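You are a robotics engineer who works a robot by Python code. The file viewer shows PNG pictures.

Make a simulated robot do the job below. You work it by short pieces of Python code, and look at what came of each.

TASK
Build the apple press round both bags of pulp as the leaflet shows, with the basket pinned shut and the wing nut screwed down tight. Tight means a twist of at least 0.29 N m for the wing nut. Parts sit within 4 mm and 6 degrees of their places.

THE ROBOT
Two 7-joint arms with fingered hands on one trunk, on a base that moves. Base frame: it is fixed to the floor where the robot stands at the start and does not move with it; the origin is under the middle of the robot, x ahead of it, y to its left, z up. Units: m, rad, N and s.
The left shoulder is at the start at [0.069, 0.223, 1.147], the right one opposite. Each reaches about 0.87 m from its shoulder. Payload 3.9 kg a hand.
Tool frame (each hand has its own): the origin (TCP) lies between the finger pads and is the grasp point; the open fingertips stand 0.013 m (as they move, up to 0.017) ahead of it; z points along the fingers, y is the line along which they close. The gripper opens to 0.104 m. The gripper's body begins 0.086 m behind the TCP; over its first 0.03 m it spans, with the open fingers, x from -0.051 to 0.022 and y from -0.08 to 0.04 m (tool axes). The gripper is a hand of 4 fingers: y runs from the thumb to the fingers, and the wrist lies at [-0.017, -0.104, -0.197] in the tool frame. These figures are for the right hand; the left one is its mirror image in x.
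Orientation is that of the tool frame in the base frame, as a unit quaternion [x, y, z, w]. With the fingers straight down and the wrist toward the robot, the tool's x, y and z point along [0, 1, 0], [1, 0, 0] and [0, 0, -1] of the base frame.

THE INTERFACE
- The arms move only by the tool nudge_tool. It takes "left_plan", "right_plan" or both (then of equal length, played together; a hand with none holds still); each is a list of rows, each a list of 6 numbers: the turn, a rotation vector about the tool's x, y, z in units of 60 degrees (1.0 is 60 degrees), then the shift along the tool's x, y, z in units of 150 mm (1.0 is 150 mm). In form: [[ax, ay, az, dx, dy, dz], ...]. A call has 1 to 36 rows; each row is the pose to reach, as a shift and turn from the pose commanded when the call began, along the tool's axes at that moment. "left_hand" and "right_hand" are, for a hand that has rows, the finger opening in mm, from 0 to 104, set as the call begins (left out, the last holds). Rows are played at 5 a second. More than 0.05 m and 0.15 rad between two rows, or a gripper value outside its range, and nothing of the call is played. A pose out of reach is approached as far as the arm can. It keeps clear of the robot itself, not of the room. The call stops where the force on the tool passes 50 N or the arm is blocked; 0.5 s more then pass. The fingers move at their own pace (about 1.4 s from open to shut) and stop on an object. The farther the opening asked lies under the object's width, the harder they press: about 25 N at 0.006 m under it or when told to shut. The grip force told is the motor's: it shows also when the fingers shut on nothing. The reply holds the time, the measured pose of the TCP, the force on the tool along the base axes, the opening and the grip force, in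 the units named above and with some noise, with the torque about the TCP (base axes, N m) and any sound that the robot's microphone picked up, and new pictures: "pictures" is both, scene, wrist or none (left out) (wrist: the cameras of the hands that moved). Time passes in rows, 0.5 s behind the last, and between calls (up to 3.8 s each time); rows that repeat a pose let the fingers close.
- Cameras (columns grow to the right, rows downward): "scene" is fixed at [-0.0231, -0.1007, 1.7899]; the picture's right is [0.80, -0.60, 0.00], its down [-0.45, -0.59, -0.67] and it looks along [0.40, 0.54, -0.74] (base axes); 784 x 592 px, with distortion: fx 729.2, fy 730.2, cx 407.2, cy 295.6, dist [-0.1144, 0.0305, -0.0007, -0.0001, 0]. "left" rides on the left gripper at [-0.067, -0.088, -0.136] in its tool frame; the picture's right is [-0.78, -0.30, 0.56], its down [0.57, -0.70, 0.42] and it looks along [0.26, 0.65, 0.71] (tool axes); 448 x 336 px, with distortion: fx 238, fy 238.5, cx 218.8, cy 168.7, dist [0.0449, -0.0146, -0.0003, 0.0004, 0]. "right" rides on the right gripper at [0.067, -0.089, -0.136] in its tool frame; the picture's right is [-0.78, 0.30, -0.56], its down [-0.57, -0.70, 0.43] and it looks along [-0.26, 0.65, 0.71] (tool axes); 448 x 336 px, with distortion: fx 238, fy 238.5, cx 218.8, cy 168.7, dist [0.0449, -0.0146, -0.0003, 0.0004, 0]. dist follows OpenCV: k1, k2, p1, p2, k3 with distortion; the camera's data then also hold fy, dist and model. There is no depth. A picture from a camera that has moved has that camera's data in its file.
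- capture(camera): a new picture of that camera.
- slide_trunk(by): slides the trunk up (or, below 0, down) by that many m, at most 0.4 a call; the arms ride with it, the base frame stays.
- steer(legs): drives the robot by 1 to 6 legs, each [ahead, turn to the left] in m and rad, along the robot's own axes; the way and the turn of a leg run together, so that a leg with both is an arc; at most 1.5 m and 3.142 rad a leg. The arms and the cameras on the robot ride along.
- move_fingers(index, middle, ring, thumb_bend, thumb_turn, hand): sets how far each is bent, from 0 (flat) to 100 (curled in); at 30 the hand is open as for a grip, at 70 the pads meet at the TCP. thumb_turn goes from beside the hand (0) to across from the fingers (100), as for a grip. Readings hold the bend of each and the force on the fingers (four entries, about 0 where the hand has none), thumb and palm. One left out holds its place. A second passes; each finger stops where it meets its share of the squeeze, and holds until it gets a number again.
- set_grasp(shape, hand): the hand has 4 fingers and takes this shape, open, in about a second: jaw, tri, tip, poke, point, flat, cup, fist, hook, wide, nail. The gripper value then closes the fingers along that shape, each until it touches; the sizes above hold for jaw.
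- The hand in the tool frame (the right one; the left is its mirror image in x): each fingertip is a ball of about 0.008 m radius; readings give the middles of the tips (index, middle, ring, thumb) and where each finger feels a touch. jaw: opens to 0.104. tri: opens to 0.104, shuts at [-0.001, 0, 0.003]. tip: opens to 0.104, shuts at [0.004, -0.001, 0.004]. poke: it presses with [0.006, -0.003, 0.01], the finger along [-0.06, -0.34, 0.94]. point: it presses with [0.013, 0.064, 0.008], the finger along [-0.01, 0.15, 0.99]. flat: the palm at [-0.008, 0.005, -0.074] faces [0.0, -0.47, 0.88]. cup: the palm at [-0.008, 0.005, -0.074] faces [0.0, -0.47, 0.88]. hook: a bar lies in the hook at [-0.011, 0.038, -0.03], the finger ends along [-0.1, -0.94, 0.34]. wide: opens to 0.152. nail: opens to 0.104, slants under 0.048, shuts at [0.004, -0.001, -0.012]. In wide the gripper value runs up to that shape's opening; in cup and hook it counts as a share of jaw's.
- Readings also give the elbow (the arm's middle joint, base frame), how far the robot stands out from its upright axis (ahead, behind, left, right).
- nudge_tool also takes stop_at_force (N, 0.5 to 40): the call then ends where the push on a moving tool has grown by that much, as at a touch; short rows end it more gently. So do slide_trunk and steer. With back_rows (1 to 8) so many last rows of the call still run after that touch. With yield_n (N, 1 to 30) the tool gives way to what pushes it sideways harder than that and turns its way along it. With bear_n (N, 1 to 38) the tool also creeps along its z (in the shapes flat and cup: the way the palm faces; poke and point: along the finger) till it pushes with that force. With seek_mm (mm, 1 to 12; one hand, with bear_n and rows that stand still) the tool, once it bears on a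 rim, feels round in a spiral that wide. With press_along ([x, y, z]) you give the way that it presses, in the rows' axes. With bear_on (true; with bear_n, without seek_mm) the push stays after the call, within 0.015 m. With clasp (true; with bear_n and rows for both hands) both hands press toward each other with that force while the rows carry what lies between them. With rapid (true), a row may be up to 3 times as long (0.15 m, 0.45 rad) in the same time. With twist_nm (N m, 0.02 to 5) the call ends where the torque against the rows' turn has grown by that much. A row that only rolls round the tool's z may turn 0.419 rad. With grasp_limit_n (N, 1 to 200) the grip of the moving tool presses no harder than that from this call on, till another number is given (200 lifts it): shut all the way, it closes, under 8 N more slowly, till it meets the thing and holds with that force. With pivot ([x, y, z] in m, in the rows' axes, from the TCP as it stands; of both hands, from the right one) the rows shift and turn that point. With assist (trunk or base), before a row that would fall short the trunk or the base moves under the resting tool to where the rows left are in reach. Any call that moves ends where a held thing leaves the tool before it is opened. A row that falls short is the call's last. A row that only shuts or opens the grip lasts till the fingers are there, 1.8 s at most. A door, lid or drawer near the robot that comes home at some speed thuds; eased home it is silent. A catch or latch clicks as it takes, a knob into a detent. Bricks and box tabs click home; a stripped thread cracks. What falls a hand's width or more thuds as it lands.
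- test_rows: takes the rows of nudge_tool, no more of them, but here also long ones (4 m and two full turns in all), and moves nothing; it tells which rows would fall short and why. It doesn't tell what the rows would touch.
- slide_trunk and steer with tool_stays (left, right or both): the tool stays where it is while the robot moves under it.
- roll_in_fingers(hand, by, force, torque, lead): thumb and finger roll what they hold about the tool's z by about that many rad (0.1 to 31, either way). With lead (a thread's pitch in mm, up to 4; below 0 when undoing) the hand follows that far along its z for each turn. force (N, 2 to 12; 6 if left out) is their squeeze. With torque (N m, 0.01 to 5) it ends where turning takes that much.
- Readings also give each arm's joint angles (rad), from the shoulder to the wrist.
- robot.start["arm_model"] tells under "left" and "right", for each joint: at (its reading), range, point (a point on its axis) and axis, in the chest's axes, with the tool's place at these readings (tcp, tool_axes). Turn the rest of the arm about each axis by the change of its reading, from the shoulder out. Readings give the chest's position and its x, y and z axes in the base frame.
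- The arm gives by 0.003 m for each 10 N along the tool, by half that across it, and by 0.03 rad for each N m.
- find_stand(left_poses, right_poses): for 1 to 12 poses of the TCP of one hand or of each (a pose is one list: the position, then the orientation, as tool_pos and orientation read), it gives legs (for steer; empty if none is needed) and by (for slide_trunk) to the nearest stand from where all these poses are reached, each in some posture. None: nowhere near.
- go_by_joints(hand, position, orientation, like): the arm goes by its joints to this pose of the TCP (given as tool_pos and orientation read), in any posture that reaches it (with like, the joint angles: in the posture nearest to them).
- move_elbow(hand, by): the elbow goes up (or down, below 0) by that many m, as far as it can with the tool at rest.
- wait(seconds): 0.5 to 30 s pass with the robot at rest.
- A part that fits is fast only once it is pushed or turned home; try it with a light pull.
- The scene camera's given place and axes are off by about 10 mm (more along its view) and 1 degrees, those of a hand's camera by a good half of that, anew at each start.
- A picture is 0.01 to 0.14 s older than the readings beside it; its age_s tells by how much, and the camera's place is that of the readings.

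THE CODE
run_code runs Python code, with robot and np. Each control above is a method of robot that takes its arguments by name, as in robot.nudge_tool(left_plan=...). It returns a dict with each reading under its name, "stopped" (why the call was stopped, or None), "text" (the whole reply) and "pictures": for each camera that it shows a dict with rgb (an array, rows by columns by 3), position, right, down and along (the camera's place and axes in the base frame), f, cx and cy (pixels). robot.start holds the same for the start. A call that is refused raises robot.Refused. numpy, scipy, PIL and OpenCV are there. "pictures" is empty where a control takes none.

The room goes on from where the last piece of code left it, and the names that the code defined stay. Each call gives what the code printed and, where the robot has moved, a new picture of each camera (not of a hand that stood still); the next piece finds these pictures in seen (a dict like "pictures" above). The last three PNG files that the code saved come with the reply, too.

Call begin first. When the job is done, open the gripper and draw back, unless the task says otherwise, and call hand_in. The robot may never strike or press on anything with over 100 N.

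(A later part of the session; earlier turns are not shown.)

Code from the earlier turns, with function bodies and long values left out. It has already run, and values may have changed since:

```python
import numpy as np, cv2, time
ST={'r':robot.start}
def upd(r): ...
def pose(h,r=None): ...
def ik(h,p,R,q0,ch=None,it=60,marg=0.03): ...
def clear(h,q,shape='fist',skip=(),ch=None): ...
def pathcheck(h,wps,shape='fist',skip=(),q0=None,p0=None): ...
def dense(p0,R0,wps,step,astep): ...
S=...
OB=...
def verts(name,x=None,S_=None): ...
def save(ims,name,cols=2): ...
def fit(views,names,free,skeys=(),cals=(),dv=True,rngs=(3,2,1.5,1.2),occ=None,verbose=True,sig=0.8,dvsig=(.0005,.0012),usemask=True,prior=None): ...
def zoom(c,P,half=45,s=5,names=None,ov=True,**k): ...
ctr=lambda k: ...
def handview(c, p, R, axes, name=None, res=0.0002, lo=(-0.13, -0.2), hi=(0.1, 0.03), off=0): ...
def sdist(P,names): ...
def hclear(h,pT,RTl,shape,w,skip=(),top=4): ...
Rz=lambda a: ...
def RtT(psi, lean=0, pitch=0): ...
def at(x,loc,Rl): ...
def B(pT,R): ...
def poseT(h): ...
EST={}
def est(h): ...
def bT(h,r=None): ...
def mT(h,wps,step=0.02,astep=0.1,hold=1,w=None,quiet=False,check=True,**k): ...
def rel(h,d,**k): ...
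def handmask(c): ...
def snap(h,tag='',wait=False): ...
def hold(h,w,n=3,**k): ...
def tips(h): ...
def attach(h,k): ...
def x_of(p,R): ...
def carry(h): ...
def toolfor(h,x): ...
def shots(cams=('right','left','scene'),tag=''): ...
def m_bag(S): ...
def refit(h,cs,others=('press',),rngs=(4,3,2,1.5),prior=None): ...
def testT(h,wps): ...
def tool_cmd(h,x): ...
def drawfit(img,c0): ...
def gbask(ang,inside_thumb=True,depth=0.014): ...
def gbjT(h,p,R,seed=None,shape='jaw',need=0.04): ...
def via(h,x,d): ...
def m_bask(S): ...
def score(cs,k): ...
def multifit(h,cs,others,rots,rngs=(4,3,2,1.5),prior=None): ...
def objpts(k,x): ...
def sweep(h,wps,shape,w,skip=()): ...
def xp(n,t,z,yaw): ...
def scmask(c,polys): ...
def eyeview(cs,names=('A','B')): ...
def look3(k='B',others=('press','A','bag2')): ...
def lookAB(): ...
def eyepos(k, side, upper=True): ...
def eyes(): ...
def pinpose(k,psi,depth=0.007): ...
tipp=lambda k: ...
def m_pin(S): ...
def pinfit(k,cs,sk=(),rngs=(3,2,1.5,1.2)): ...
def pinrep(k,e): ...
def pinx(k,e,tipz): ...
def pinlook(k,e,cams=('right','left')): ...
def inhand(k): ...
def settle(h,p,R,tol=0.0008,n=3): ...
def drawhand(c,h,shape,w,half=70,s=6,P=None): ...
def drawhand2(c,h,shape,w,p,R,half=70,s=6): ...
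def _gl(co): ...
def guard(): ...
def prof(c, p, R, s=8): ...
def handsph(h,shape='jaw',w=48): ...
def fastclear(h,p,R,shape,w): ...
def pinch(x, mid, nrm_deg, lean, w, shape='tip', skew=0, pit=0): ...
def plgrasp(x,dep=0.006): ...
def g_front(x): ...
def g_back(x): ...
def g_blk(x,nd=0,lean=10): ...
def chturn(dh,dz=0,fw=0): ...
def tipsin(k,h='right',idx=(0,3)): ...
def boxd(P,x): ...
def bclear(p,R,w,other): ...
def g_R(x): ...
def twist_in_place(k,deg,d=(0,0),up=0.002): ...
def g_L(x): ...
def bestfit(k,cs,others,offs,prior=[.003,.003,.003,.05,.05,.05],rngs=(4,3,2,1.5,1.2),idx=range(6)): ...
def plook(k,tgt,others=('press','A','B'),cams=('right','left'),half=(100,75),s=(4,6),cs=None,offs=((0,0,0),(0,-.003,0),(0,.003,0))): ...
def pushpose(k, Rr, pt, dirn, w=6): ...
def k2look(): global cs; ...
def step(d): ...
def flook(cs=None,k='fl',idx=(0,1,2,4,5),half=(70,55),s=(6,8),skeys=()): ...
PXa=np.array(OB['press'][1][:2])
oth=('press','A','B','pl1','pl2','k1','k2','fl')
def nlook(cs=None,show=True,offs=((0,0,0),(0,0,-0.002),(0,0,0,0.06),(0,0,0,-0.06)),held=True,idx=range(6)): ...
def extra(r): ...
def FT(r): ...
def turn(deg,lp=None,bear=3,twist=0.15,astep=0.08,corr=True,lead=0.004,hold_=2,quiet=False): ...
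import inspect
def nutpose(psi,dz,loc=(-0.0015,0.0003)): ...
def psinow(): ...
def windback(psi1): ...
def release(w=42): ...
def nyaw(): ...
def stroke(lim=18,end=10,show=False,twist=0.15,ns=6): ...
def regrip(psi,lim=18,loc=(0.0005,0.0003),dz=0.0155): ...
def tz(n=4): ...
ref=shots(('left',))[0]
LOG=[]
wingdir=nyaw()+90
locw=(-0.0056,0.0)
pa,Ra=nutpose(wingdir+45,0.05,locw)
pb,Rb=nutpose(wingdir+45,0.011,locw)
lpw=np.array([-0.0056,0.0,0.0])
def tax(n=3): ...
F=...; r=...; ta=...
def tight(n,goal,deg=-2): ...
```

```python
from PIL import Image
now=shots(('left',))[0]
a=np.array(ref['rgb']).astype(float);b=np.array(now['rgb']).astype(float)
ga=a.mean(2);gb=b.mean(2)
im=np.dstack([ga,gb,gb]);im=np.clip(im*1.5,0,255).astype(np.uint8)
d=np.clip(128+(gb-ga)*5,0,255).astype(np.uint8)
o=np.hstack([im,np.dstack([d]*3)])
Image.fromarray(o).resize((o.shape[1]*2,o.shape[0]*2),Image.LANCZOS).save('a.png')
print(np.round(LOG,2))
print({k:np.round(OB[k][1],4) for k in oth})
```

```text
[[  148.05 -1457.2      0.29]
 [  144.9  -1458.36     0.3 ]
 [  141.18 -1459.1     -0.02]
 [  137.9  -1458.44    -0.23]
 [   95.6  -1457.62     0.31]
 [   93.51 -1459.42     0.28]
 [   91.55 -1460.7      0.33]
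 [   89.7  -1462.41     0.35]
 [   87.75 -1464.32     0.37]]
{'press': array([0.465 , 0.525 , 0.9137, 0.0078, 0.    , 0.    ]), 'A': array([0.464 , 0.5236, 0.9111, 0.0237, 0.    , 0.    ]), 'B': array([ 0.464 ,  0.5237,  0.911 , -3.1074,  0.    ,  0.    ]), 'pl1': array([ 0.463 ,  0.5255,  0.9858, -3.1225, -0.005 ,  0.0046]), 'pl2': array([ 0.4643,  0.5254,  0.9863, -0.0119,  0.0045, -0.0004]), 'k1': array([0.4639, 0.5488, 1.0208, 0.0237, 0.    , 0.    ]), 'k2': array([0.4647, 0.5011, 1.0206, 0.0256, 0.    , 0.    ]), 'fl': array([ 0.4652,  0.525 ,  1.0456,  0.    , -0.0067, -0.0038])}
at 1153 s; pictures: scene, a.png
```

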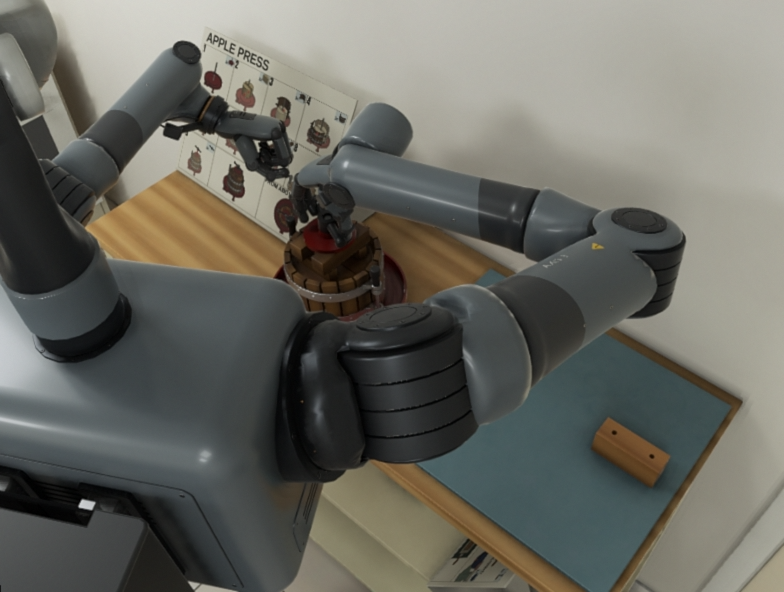

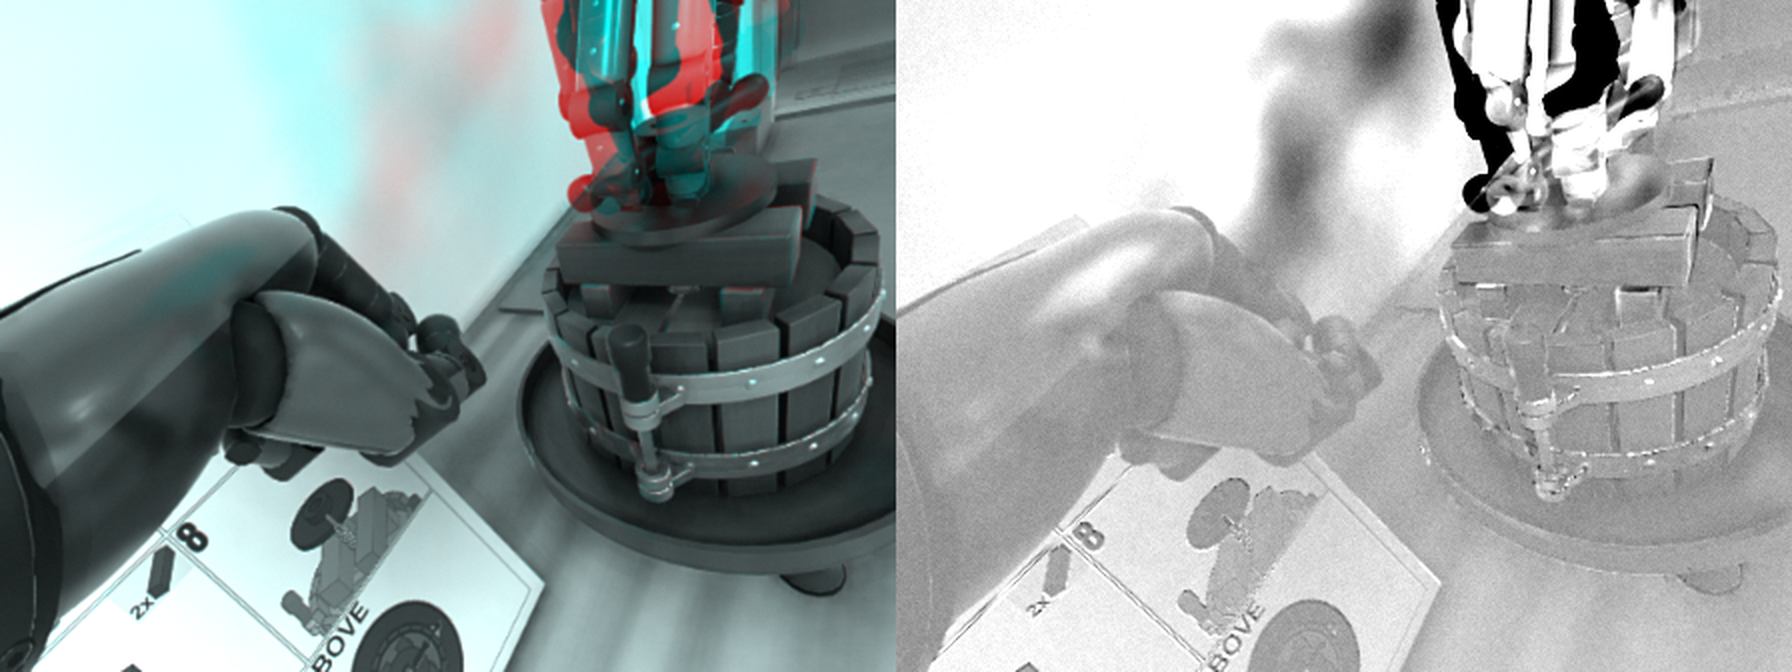

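```python
def stack(cs=None,show=True):
    if cs is None: cs=shots(('right','left'))
    for c in cs:c.pop('dv',None)
    fr={'nut':[3],'pl1':[0,1,2,3],'pl2':[0,1,2,3],'k1':[0,1,2,3],'k2':[0,1,2,3],'fl':[2]}
    fit(cs,['nut',*oth],fr,rngs=(4,3,2,1.5,1.2),prior=[.002,.002,.001,.05,.05,.05],dvsig=(.002,.004),verbose=False)
    print(' | '.join('%s %.1f %.1f z%.4f %.1f°'%(k,*((OB[k][1][:2]-PXa)*1e3),OB[k][1][2],np.degrees(OB[k][1][3])) for k in ('nut','fl','k1','k2','pl1','pl2')))
    if show: save([zoom(c,np.r_[PXa,1.03],hh,ss,names=['nut',*oth]) for c,hh,ss in zip(cs,(110,100),(4,4.4))],'a.png',2)
    return cs
cs=stack();cs=stack()
```

```text
nut 0.0 0.0 z1.0640 -1464.4° | fl 0.2 0.0 z1.0454 0.0° | k1 -0.3 23.9 z1.0207 -0.6° | k2 -1.1 -23.7 z1.0205 -0.7° | pl1 -2.2 0.8 z0.9860 -180.6° | pl2 -0.1 -0.6 z0.9860 -2.3°
nut 0.0 0.0 z1.0640 -1464.5° | fl 0.2 0.0 z1.0454 0.0° | k1 -0.3 23.8 z1.0207 -0.6° | k2 -1.1 -23.7 z1.0204 -0.7° | pl1 -2.2 0.8 z0.9860 -180.9° | pl2 -0.7 -1.0 z0.9854 -4.6°
at 1154 s; pictures: scene, a.png
```

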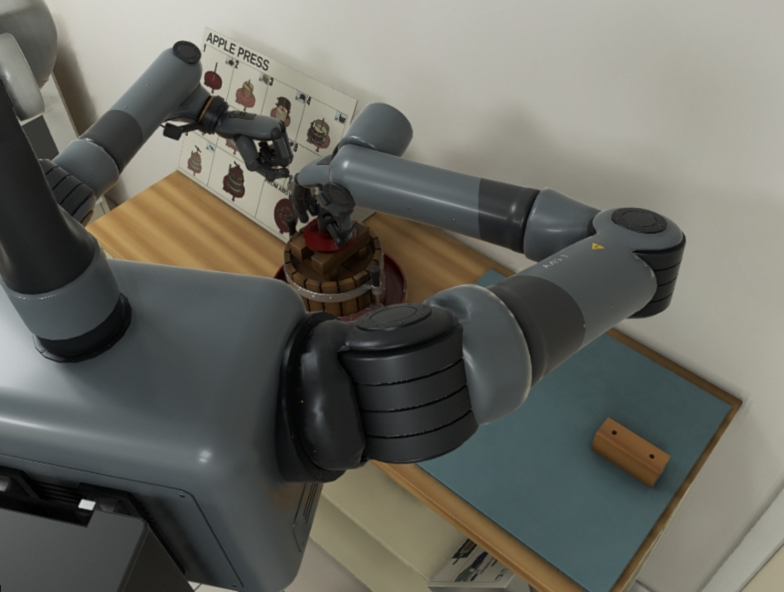

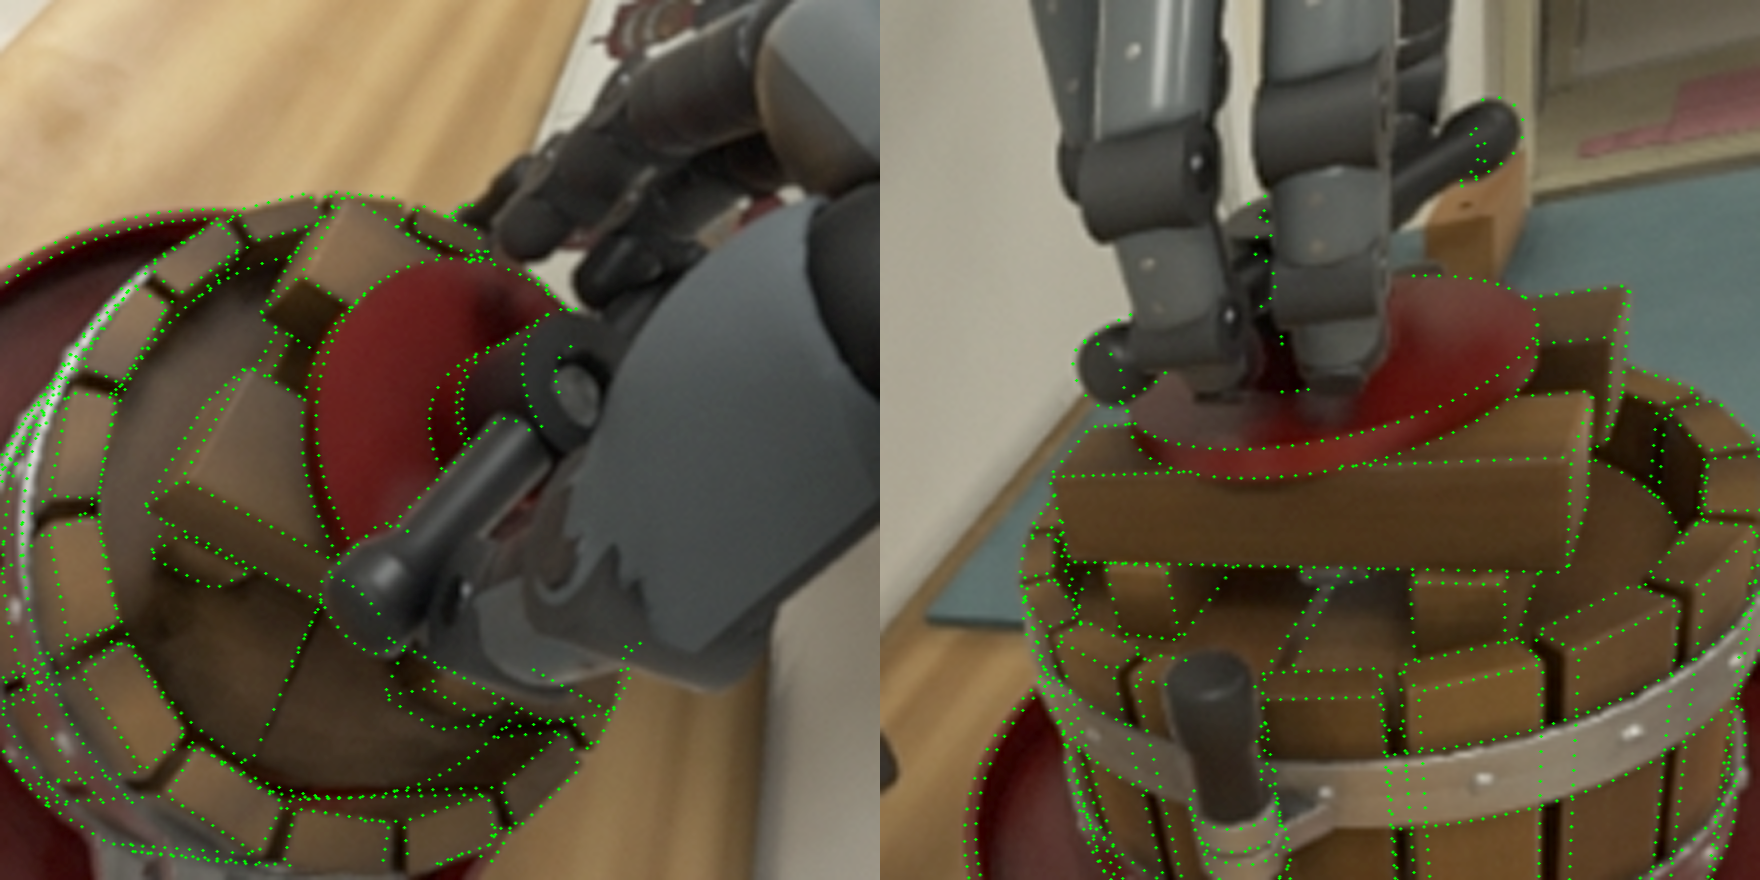

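```python
OB['pl2'][1][:4]=[0.4643,0.5254,0.986,np.radians(-2.6)]
def stack(cs=None,show=True):
    if cs is None: cs=shots(('right','left'))
    for c in cs:c.pop('dv',None)
    fr={'nut':[3],'pl1':[3],'k1':[0,1,3],'k2':[0,1,3]}
    fit(cs,['nut',*oth],fr,rngs=(4,3,2,1.5,1.2),prior=[.002,.002,.001,.05,.05,.05],dvsig=(.002,.004),verbose=False)
    print(' | '.join('%s %.1f %.1f z%.4f %.1f°'%(k,*((OB[k][1][:2]-PXa)*1e3),OB[k][1][2],np.degrees(OB[k][1][3])) for k in ('nut','k1','k2','pl1')))
    if show: save([zoom(c,np.r_[PXa,1.03],hh,ss,names=['nut',*oth]) for c,hh,ss in zip(cs,(110,100),(4,4.4))],'a.png',2)
    return cs
tax();stack(show=False)
r=turn(8,lp=lpw,bear=0,twist=0,astep=0.02,lead=0,corr=False);tax()
robot.wait(seconds=2)
cs=stack()
```

```text
psi 87.8 Taxis 0.341 Tz [0.33 0.37 0.32] F [-0.6 -0.4 -0.1] ff [0.0, 4.7, 0.1, 0.0, 4.0, 0.0] w 0.0598
nut 0.0 0.0 z1.0640 -1464.6° | k1 -0.3 23.8 z1.0207 -0.7° | k2 -1.2 -23.7 z1.0204 -0.8° | pl1 -2.2 0.8 z0.9860 -181.0°
right t 1158.1 p [0.4587 0.522  1.0731] psi 94.7 z [ 0.001  0.02  -1.   ] F [-0.4 -0.4  0.4] T [ 0.02 -0.    0.02] w 0.0627 g 0.2 ff [0.0, 0.0, 0.0, 0.1, 0.1, 0.0] 
   psi 94.7 Taxis 0.007 Tz [ 0.04 -0.01 -0.01] F [-0.  -0.  -0.1] ff [0.0, 0.1, 0.0, 0.0, 0.1, 0.0] w 0.0627
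nut 0.0 0.0 z1.0640 -1464.3° | k1 -0.3 23.8 z1.0207 -0.7° | k2 -1.2 -23.7 z1.0204 -1.0° | pl1 -2.2 0.8 z0.9860 -181.0°
at 1162 s; pictures: scene, right, a.png
```

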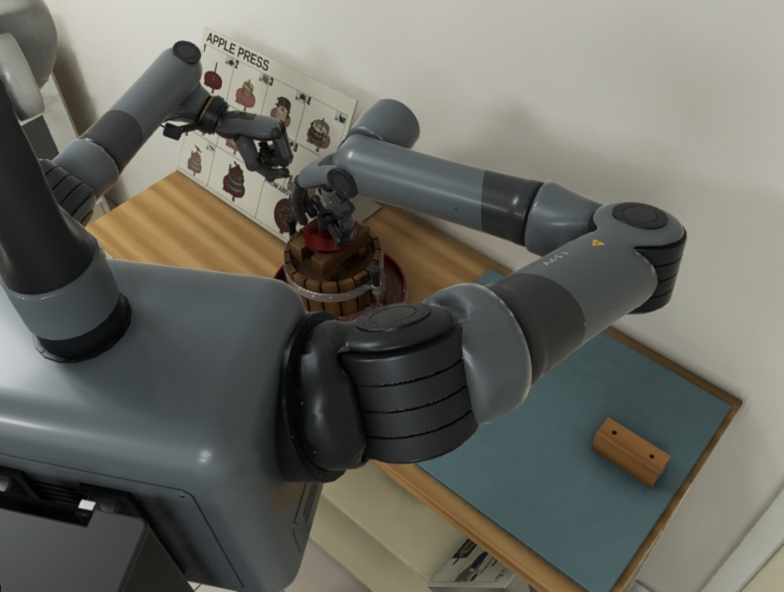

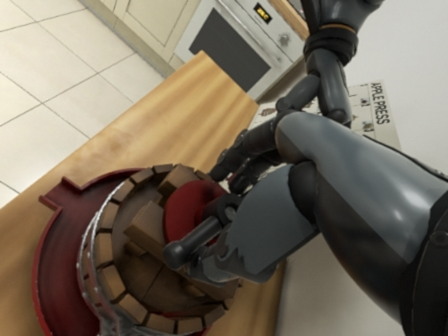

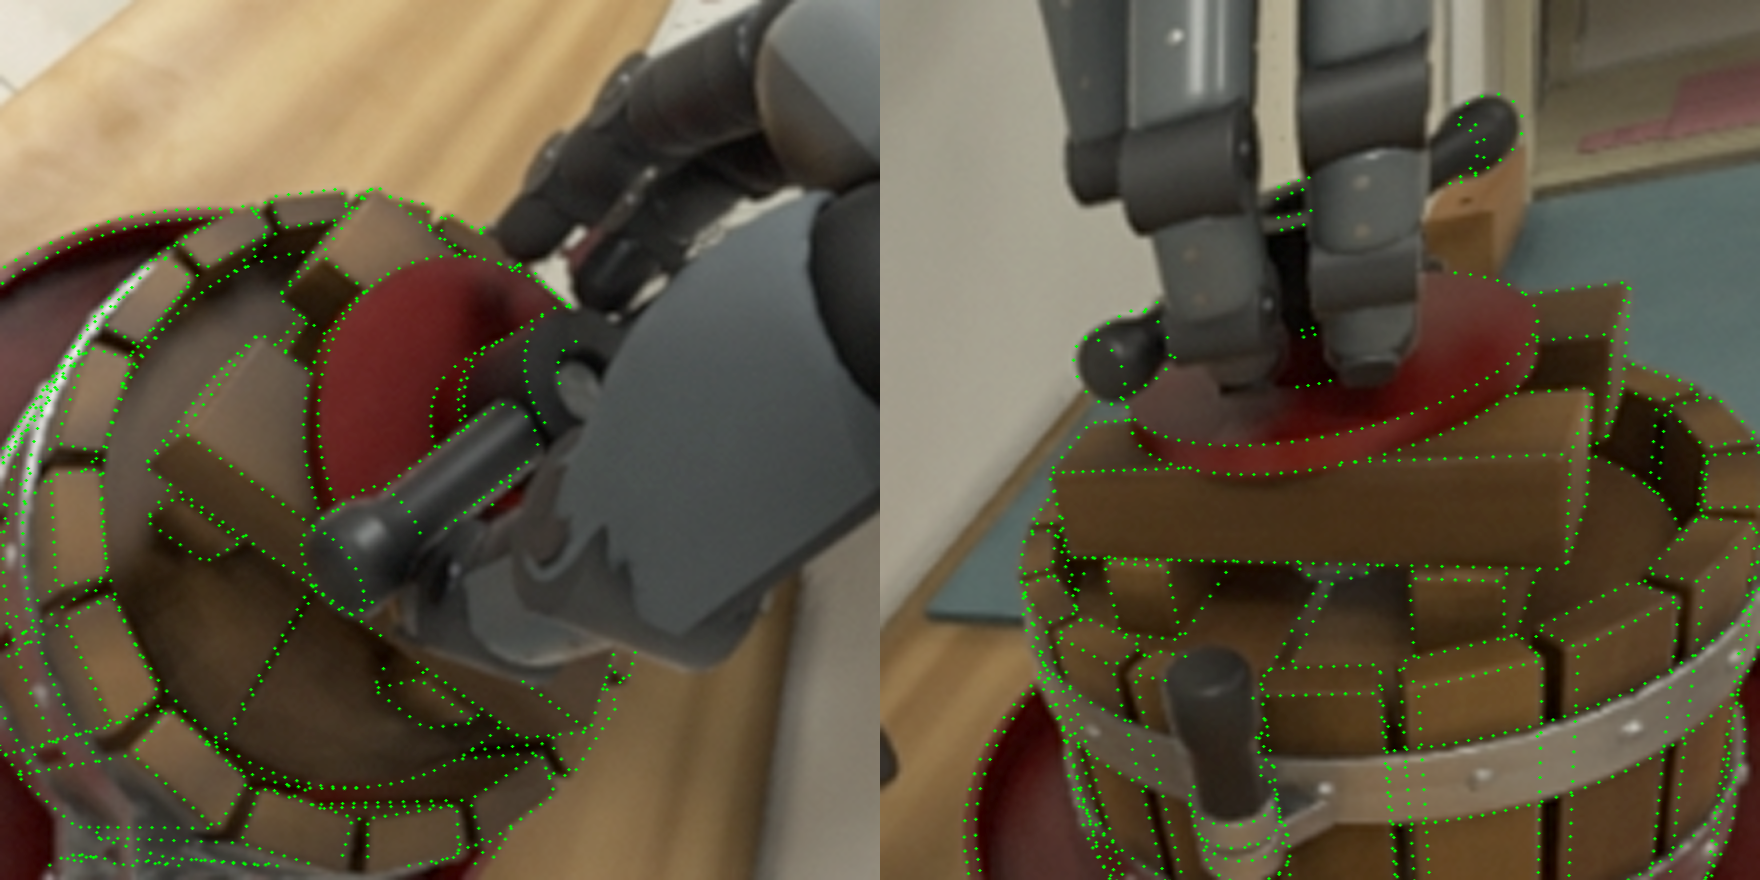

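```python
print({k:round(float(v)*1e3,1) for k,v in S.items()})
for k in ('k1','A','nut','fl','pl1'):
    v=verts(k);print(k,(v.min(0)-np.r_[PXa,0]).round(4),(v.max(0)-np.r_[PXa,0]).round(4))
print(list(OB.keys()))
print({k:np.round(OB[k][1],4) for k in OB if k not in oth})
bT('left')
```

```text
{'discR': 63.7, 'floor': -3.0, 'rimRo': 113.5, 'rimRi': 109.9, 'rimZ': 11.8, 'spR': 6.8, 'thrR': 6.9, 'thrZ': 63.9, 'spH': 165.1, 'spoutW': 16.1, 'spoutL': 136.0, 'spoutZ': 8.7, 'bRi': 66.4, 'bRo': 75.1, 'bW': 10.1, 'bH': 103.9, 'eL': 31.8, 'eR': 22.2, 'eD': 53.0, 'eY': 89.1, 'eRo': 8.1, 'eRi': 3.6, 'eT': 6.4, 'gR': 59.3, 'gX': 11.5, 'gH': 66.0, 'pR': 63.3, 'pX': 0.5, 'pH': 11.8, 'cX': 31.7, 'cW': 15.7, 'cL': 75.3, 'cH': 33.6, 'pN': 8.6, 'kL': 99.6, 'kW': 24.3, 'kH': 24.2, 'fR': 40.0, 'fH': 6.8, 'hR': 15.9, 'hH': 17.6, 'hRi': 7.7, 'nR': 15.0, 'nH': 21.1, 'nRi': 7.9, 'aR': 5.6, 'aK': 7.2, 'aL': 57.4, 'aZ': 12.5, 'iR': 7.4, 'iH1': 13.4, 'iH2': 32.0, 'iR2': 5.7, 'iR3': 2.7, 'iL': 111.8, 'oW': 34.2, 'oL': 100.0, 'oH': 43.2, 'mW': 380.8, 'mL': 460.7, 'hoZ': 27.9, 'hoR': 77.8, 'hoW': 20.2}
k1 [-0.0502  0.011   1.0207] [0.0496 0.0366 1.0449]
A [-0.0111 -0.0986  0.9111] [0.0769 0.0958 1.015 ]
nut [-0.0302 -0.0553  1.064 ] [0.0302 0.0553 1.0851]
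fl [-0.0398 -0.04    1.045 ] [0.0403 0.0401 1.0631]
pl1 [-0.0654 -0.0624  0.9857] [-0.0015  0.0642  1.0199]
['press', 'A', 'B', 'bag1', 'bag2', 'pl1', 'pl2', 'k1', 'k2', 'fl', 'nut', 'pin1', 'pin2', 'hold', 'mat']
{'bag1': array([0.4661, 0.5252, 0.9161, 0.0132, 0.    , 0.    ]), 'bag2': array([0.4632, 0.5251, 0.9163, 3.1511, 0.    , 0.    ]), 'nut': array([  0.465 ,   0.525 ,   1.064 , -25.5576,   0.    ,   0.    ]), 'pin1': array([ 0.4617,  0.6136,  1.0319,  0.1642, -0.0132, -0.01  ]), 'pin2': array([ 0.4657,  0.4342,  1.0316, -0.3433, -0.0236, -0.0054]), 'hold': array([0.5249, 0.0105, 0.8709, 0.0018, 0.    , 0.    ]), 'mat': array([0.5194, 0.1605, 0.8682, 0.0033, 0.    , 0.    ])}
left t 1162.2 p [0.5118 0.6839 1.0418] psi -41.8 z [ 0.004 -0.438 -0.899] F [-0.3 -0.5  0. ] T [-0.   -0.02 -0.02] w 0.0001 g 0.0 ff [0.0, 0.1, 0.1, 0.0, 0.0, 0.0]
at 1162 s; pictures: none, as the robot has not moved
```

```python
def pointsph():
    L=[]
    def chain(P,n=4):
        P=np.array(P,float)
        for a,b in zip(P[:-1],P[1:]): L.extend(a+(b-a)*t for t in np.arange(n)/n)
        L.append(P[-1])
    chain([[13,63,0,7.8],[13.5,60,-14,8.5],[14,52,-39,9.5],[13,32,-78,10]],5)
    chain([[-11,-7,-55,8],[-11,0,-35,9],[-10.5,31,-32,10],[-10.5,32,-78,10]],5)
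    chain([[-30,-8,-58,8],[-30.5,-3,-40,9],[-31.5,24,-36,10],[-32,28,-78,10]],5)
    chain([[20,16,-18,9],[15,-8,-25,10],[10,-25,-40,11],[7,-38,-55,12],[9,-31,-72,16],[11,-27,-92,14]])
    for x in(4,-14,-32): chain([[x,17,-84,14],[x*.9,-15,-100,16],[x*.7-4,-45,-114,19]])
    chain([[-17,-58,-135,31],[-17,-80,-165,35],[-17,-104,-197,45]]);chain([[15,-75,-130,8],[55,-90,-140,8],[68,-93,-143,15]])
    L=np.array(L)/1e3;L[:,0]*=-1;return L
LP=pointsph();TIP=LP[0,:3]
RH=handsph('right','tri',60)
RP=np.vstack([np.c_[nutpose(ps,0.010,locw)[0]+nutpose(ps,0.010,locw)[1].apply(RH[:,:3]),RH[:,3]] for ps in (96,85,75,65)])
Cb=np.array([PXa[0]-0.042,PXa[1]+0.0365+0.008,1.035])
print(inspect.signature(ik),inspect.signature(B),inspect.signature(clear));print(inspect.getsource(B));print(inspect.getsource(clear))
q0=np.array(ST['r']['left_joint angles']);res=[]
for psi in (-90,-75,-60,-45,-30):
  for pit in (-20,-30,-40,-50):
    for ln in (-20,0,20):
        R=RtT(psi,ln,pit);p=Cb-R.apply(TIP);P=p+R.apply(LP[:,:3])
        d=sdist(P[3:],[k for k in OB if k!='mat']);o=min((float((v-LP[3:,3]).min()),k) for k,v in d.items() if k!='k1')
        dk=float((d['k1']-LP[3:,3]).min())
        hh=(np.linalg.norm(P[:,None]-RP[None,:,:3],axis=2)-LP[:,3,None]-RP[None,:,3]).min()
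        q,e=ik('left',*B(p,R),q0,marg=0.05)
        res.append((psi,pit,ln,round(o[0]*1e3),o[1],round(dk*1e3,1),round(hh*1e3),round(e,4),round(float(np.linalg.norm(q-q0)),2),R.apply([0,0,1]).round(2).tolist(),clear('left',q,'fist',())))
for x in res:
    if x[3]>=4 and x[6]>18: print(x)
```

```text
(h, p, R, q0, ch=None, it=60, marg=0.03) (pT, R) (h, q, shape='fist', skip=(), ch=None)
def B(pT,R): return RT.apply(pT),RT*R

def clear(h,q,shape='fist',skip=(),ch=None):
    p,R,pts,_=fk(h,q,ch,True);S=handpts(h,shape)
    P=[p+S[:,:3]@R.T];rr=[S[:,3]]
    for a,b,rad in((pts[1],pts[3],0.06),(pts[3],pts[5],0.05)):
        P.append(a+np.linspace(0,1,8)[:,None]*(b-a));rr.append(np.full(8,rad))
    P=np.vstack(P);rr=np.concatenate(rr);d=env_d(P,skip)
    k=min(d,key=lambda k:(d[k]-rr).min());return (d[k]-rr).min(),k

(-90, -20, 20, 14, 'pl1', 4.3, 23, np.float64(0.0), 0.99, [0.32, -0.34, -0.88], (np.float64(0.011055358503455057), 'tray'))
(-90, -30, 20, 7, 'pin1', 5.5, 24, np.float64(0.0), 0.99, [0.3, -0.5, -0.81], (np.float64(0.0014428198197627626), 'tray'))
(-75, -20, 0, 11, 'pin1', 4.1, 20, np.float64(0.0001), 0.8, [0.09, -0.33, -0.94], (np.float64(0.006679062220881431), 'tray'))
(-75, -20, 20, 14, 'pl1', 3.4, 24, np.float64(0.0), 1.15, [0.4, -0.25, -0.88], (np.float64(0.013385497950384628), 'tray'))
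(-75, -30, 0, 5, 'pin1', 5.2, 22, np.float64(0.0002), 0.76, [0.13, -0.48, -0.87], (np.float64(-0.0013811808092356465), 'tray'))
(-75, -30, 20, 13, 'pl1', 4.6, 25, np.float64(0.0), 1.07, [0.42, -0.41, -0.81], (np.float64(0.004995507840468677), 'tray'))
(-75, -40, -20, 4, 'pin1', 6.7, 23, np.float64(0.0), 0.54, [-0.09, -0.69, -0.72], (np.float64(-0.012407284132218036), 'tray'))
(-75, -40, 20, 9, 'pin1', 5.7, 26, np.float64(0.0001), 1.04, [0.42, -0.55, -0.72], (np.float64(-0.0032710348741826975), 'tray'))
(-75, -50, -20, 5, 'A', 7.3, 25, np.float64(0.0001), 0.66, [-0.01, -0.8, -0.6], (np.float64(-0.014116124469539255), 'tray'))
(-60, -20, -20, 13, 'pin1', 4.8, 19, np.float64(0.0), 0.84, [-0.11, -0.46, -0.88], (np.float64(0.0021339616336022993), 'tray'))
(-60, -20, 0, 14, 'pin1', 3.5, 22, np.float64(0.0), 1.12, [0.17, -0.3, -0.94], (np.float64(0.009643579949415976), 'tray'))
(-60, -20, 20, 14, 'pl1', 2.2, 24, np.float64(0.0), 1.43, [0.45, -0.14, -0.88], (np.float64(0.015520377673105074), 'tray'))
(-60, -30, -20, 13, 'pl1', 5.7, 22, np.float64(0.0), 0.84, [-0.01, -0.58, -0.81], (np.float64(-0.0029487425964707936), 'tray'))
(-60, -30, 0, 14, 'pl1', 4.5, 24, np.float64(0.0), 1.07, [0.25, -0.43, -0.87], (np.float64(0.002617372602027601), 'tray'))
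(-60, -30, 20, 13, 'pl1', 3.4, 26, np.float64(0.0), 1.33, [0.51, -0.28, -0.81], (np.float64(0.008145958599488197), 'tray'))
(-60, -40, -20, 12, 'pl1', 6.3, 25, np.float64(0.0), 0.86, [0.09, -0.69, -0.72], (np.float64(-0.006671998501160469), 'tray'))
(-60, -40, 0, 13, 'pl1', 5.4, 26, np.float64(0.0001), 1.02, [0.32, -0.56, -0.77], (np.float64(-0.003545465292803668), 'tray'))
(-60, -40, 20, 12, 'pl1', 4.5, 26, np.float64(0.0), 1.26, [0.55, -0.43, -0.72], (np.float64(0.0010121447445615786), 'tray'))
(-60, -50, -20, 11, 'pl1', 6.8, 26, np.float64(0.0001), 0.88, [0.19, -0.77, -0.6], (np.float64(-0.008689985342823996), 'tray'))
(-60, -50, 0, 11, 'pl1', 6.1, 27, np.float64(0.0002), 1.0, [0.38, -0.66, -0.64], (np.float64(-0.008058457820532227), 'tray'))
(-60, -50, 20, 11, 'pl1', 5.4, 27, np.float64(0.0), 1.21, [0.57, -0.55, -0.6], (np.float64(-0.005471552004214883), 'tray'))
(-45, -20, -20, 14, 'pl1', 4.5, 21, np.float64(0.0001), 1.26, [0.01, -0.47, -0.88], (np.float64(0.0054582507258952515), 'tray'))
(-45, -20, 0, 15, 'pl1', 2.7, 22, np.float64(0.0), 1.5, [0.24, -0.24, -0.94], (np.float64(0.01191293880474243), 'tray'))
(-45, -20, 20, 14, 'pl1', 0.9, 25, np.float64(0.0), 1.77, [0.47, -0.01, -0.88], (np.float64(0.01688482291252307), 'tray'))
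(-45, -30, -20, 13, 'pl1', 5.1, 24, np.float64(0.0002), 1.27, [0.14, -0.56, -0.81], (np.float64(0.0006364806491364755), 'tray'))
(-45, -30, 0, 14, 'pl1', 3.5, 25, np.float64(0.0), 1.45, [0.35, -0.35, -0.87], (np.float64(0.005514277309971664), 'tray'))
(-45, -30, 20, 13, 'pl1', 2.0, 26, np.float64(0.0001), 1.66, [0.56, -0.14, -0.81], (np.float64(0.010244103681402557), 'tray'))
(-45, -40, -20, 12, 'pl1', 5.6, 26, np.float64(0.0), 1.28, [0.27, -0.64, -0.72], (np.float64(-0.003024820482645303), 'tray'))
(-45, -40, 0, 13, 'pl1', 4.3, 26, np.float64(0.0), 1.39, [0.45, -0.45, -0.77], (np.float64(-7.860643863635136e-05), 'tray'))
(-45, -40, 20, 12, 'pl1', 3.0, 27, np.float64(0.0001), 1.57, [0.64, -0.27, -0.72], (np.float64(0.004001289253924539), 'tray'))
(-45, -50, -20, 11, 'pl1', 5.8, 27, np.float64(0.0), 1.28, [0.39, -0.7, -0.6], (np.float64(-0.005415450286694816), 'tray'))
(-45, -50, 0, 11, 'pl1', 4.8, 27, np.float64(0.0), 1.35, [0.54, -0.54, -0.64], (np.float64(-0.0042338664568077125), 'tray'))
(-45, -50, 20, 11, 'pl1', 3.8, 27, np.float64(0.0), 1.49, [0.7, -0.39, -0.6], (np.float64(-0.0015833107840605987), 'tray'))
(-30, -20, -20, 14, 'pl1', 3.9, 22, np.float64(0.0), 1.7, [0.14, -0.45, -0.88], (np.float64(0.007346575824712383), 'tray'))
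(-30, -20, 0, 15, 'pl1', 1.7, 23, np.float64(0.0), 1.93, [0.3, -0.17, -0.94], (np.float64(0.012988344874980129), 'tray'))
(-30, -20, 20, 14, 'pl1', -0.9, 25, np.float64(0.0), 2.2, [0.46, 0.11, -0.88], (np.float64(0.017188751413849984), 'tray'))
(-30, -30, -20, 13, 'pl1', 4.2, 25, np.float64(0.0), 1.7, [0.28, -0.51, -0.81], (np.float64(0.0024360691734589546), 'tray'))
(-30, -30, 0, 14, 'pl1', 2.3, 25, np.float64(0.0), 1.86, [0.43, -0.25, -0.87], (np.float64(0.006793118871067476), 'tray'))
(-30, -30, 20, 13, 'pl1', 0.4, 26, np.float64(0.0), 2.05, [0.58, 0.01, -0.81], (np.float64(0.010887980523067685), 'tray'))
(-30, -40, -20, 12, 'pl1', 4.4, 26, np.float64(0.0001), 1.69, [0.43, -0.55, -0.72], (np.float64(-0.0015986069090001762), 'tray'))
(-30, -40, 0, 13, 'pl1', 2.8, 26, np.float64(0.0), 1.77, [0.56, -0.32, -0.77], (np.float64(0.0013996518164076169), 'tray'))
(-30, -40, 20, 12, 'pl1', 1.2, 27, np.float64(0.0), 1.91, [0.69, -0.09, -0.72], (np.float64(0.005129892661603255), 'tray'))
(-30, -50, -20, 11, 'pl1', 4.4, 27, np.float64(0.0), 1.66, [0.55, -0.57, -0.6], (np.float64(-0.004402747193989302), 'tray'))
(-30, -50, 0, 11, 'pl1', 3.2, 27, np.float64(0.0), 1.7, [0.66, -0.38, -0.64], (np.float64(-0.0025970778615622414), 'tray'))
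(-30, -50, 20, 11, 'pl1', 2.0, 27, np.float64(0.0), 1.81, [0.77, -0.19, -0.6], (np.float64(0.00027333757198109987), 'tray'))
at 1162 s; pictures: none, as the robot has not moved
```

```python
RL=RtT(-65,0,-28);pL=Cb-RL.apply(TIP);pS=pL+np.array([-0.015,0.04,0.065]);print(pL,pS)
p0,R0=est('left')
wps=[(p0+np.array([-0.03,0,0.03]),R0),(pS,RL)]
def lclear(p,R,L=LP):
    P=p+R.apply(L[:,:3]);d=sdist(P,[k for k in OB if k!='mat']);o=min((round(float((v-L[:,3]).min())*1e3,1),k) for k,v in d.items())
    pr,Rr=poseT('right');Q=pr+Rr.apply(RH[:,:3]);hh=(np.linalg.norm(P[:,None]-Q[None],axis=2)-L[:,3,None]-RH[None,:,3]).min()
    return o,round(hh*1e3,1)
print([lclear(p,R) for p,R in dense(p0,R0,wps,0.02,0.1)])
print(pathcheck('left',[B(*w) for w in wps],'fist',('tray',))[0])
print(testT('left',wps+[(pL,RL)]))
```

```text
[0.4112 0.6254 1.0054] [0.3962 0.6654 1.0704]
[((49.0, 'pin1'), np.float64(80.7)), ((48.1, 'pin1'), np.float64(72.0)), ((55.4, 'pin1'), np.float64(63.8)), ((43.1, 'nut'), np.float64(46.5)), ((29.2, 'nut'), np.float64(33.7)), ((39.9, 'nut'), np.float64(29.2)), ((47.1, 'k1'), np.float64(34.1)), ((47.3, 'k1'), np.float64(39.3))]
(np.float64(0.0862944526273888), 'leaf')
8 every row is in reach
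True
at 1162 s; pictures: scene
```

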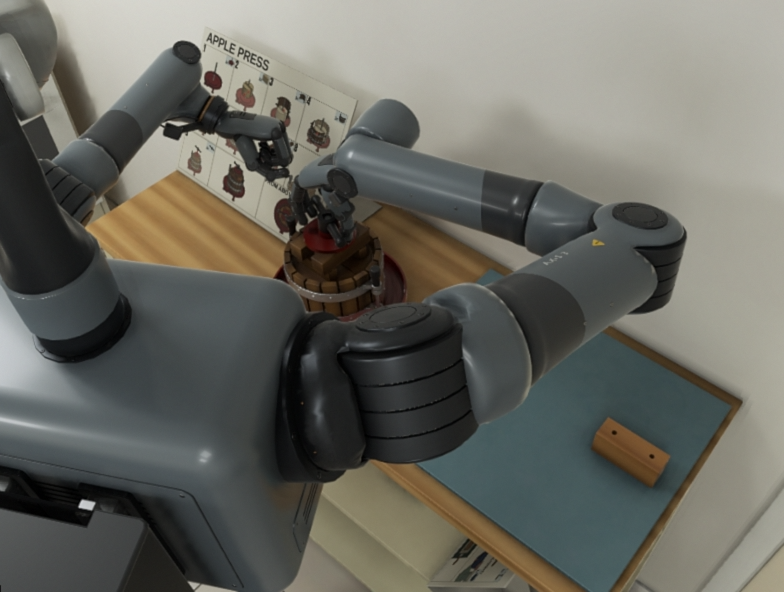

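```python
r=mT('left',wps,step=0.012,astep=0.06,hold=2)
r=upd(robot.set_grasp(shape='point',hand='left'));EST.pop('left',None);bT('left',r);tips('left')
cs=shots(('right','left'))
save([zoom(c,Cb,hh,ss,names=['nut',*oth]) for c,hh,ss in zip(cs,(110,110),(4,4))],'a.png',2)
```

```text
left t 1165.2 p [0.3928 0.665  1.0674] psi -65.2 z [ 0.202 -0.426 -0.882] F [-0.1  0.   0. ] T [-0.01 -0.04  0.02] w 0.0001 g 0.3 ff [0.0, 0.0, 0.1, 0.1, 0.0, 0.0] 
left t 1166.8 p [0.3925 0.6649 1.0675] psi -65.0 z [ 0.201 -0.426 -0.882] F [-0.3 -0.1 -0.7] T [-0.04  0.02 -0.01] w 0.0001 g 0.1 ff [0.0, 0.0, 0.0, 0.0, 0.0, 0.0] 
tips [[-13.0, 64.7, -1.5], [10.3, -7.5, -54.4], [29.4, -9.7, -57.1], [-19.8, 32.5, -26.1]] [28.0, 98.0, 97.0, 94.0, 84.0] {}
at 1167 s; pictures: scene, left, a.png
```

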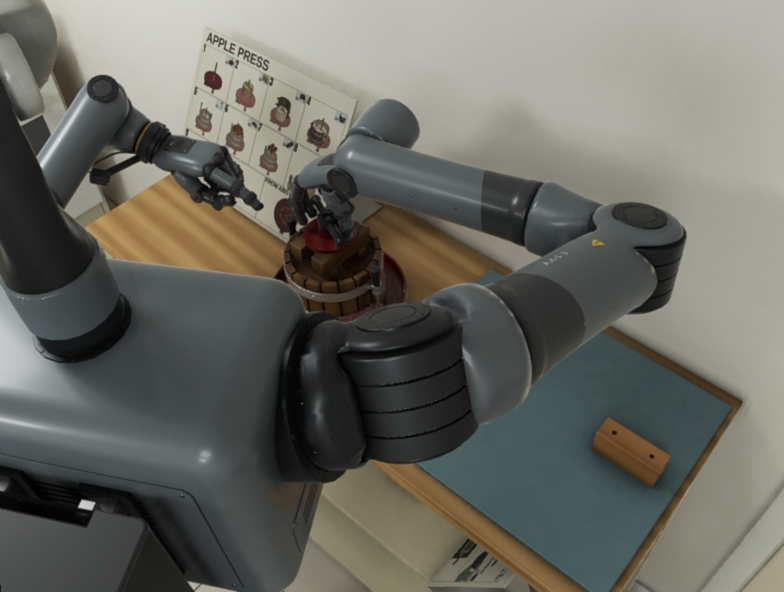

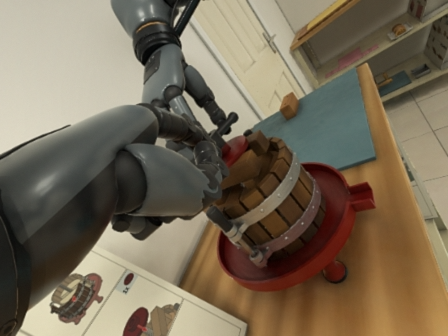

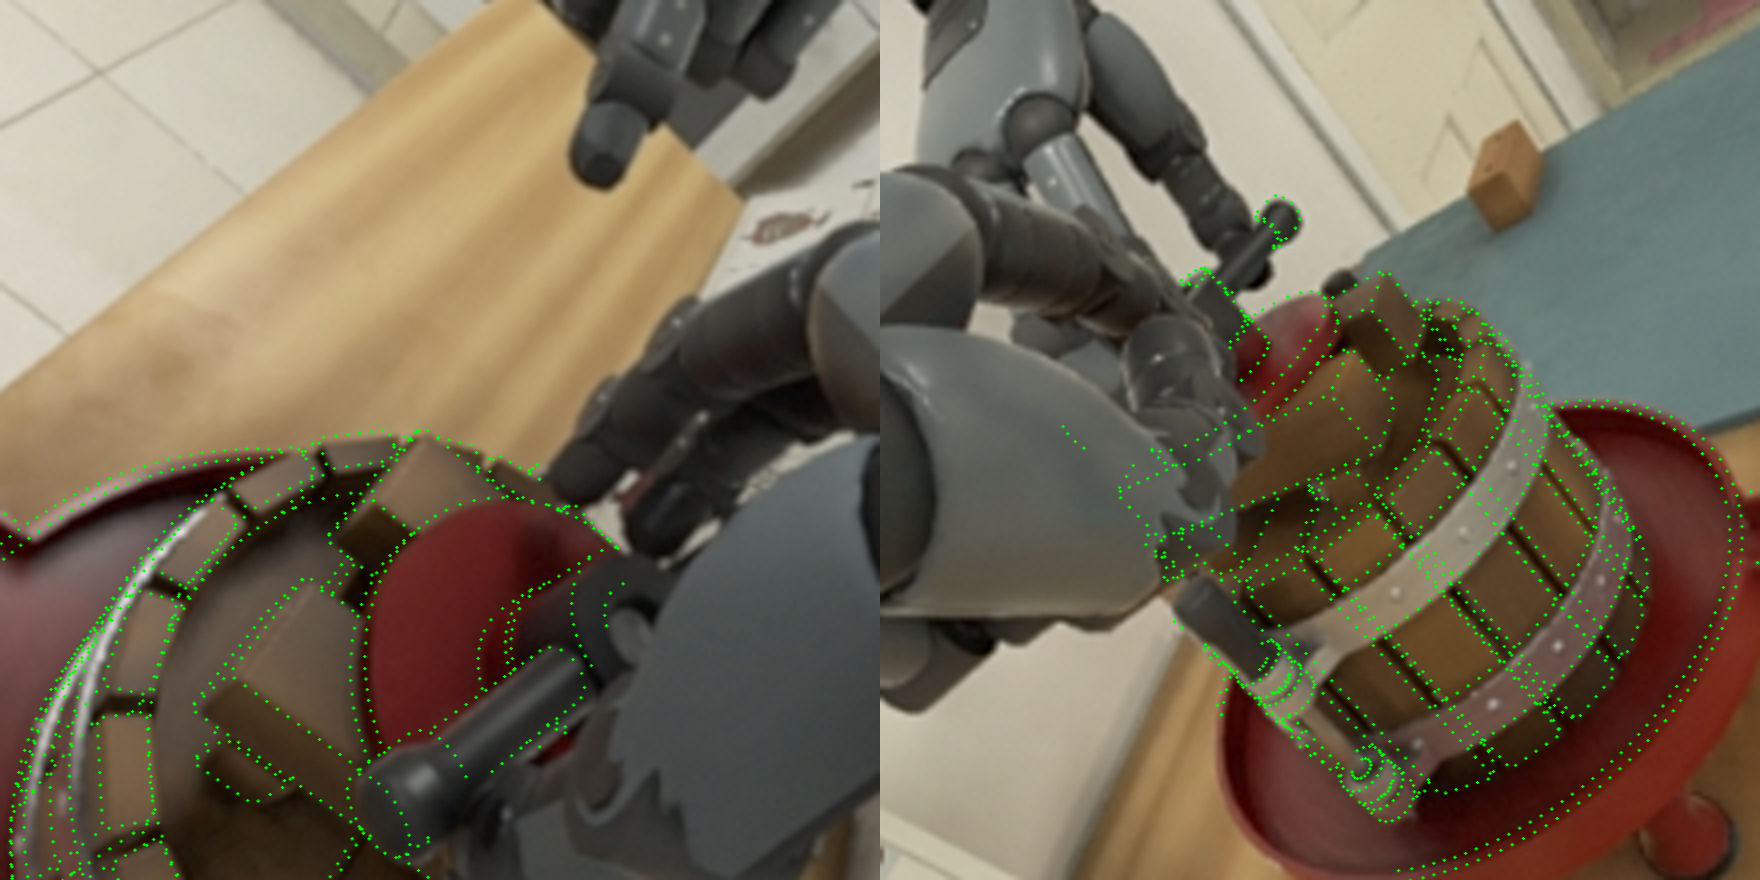

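```python
LP[:,:3][np.linalg.norm(LP[:,:3]-TIP,axis=1)<1e-6]=[-0.013,0.0647,-0.0015];TIP=LP[0,:3].copy()
LP=np.vstack([LP,np.array([[-20,32.5,-26,9],[-19,22,-23,10],[-17,12,-22,11],[-14,0,-26,11]])/1e3])
pL=Cb-RL.apply(TIP);pN=pL+np.array([0,0.008,0])
w2=[(pN+np.array([-0.004,0.012,0.012]),RL),(pN,RL)]
print([lclear(p,R,LP) for p,R in dense(*est('left'),w2,0.012,0.1)],lclear(pL,RL,LP[3:]))
r=mT('left',w2,step=0.008,hold=2,stop_at_force=2)
if not r['stopped']: settle('left',pN,RL)
cs=stack()
def ltip():
    p,R=poseT('left');return ((p+R.apply(ST['r']['left_fingertips'][0])-np.r_[PXa,0])*1e3).round(1)
print(ltip())
```

```text
[((36.1, 'k1'), np.float64(36.3)), ((31.3, 'k1'), np.float64(32.3)), ((27.6, 'k1'), np.float64(30.1)), ((23.8, 'k1'), np.float64(29.7)), ((19.7, 'pl1'), np.float64(28.6)), ((13.7, 'pl1'), np.float64(27.3)), ((7.6, 'pl1'), np.float64(27.9))] ((5.3, 'k1'), np.float64(24.5))
left t 1170.8 p [0.4123 0.6331 1.0062] psi -65.0 z [ 0.201 -0.426 -0.882] F [-0.1 -1.   0.5] T [ 0.01 -0.04  0.  ] w 0.0961 g 0.1 ff [0.1, 0.1, 0.0, 0.1, 0.0, 0.0] 
left t 1173.0 p [0.4103 0.6322 1.001 ] psi -65.0 z [ 0.201 -0.426 -0.882] F [ 0.   0.1 -0.4] T [-0.01 -0.01  0.01] w 0.0961 g 0.0 ff [0.1, 0.1, 0.1, 0.1, 0.0, 0.1] 
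nut 0.0 0.0 z1.0640 -1464.6° | k1 -0.7 22.2 z1.0207 -3.3° | k2 -0.8 -23.7 z1.0204 -0.9° | pl1 -2.2 0.8 z0.9860 -181.1°
[ -43.    51.7 1030.4]
at 1174 s; pictures: scene, left, a.png
```

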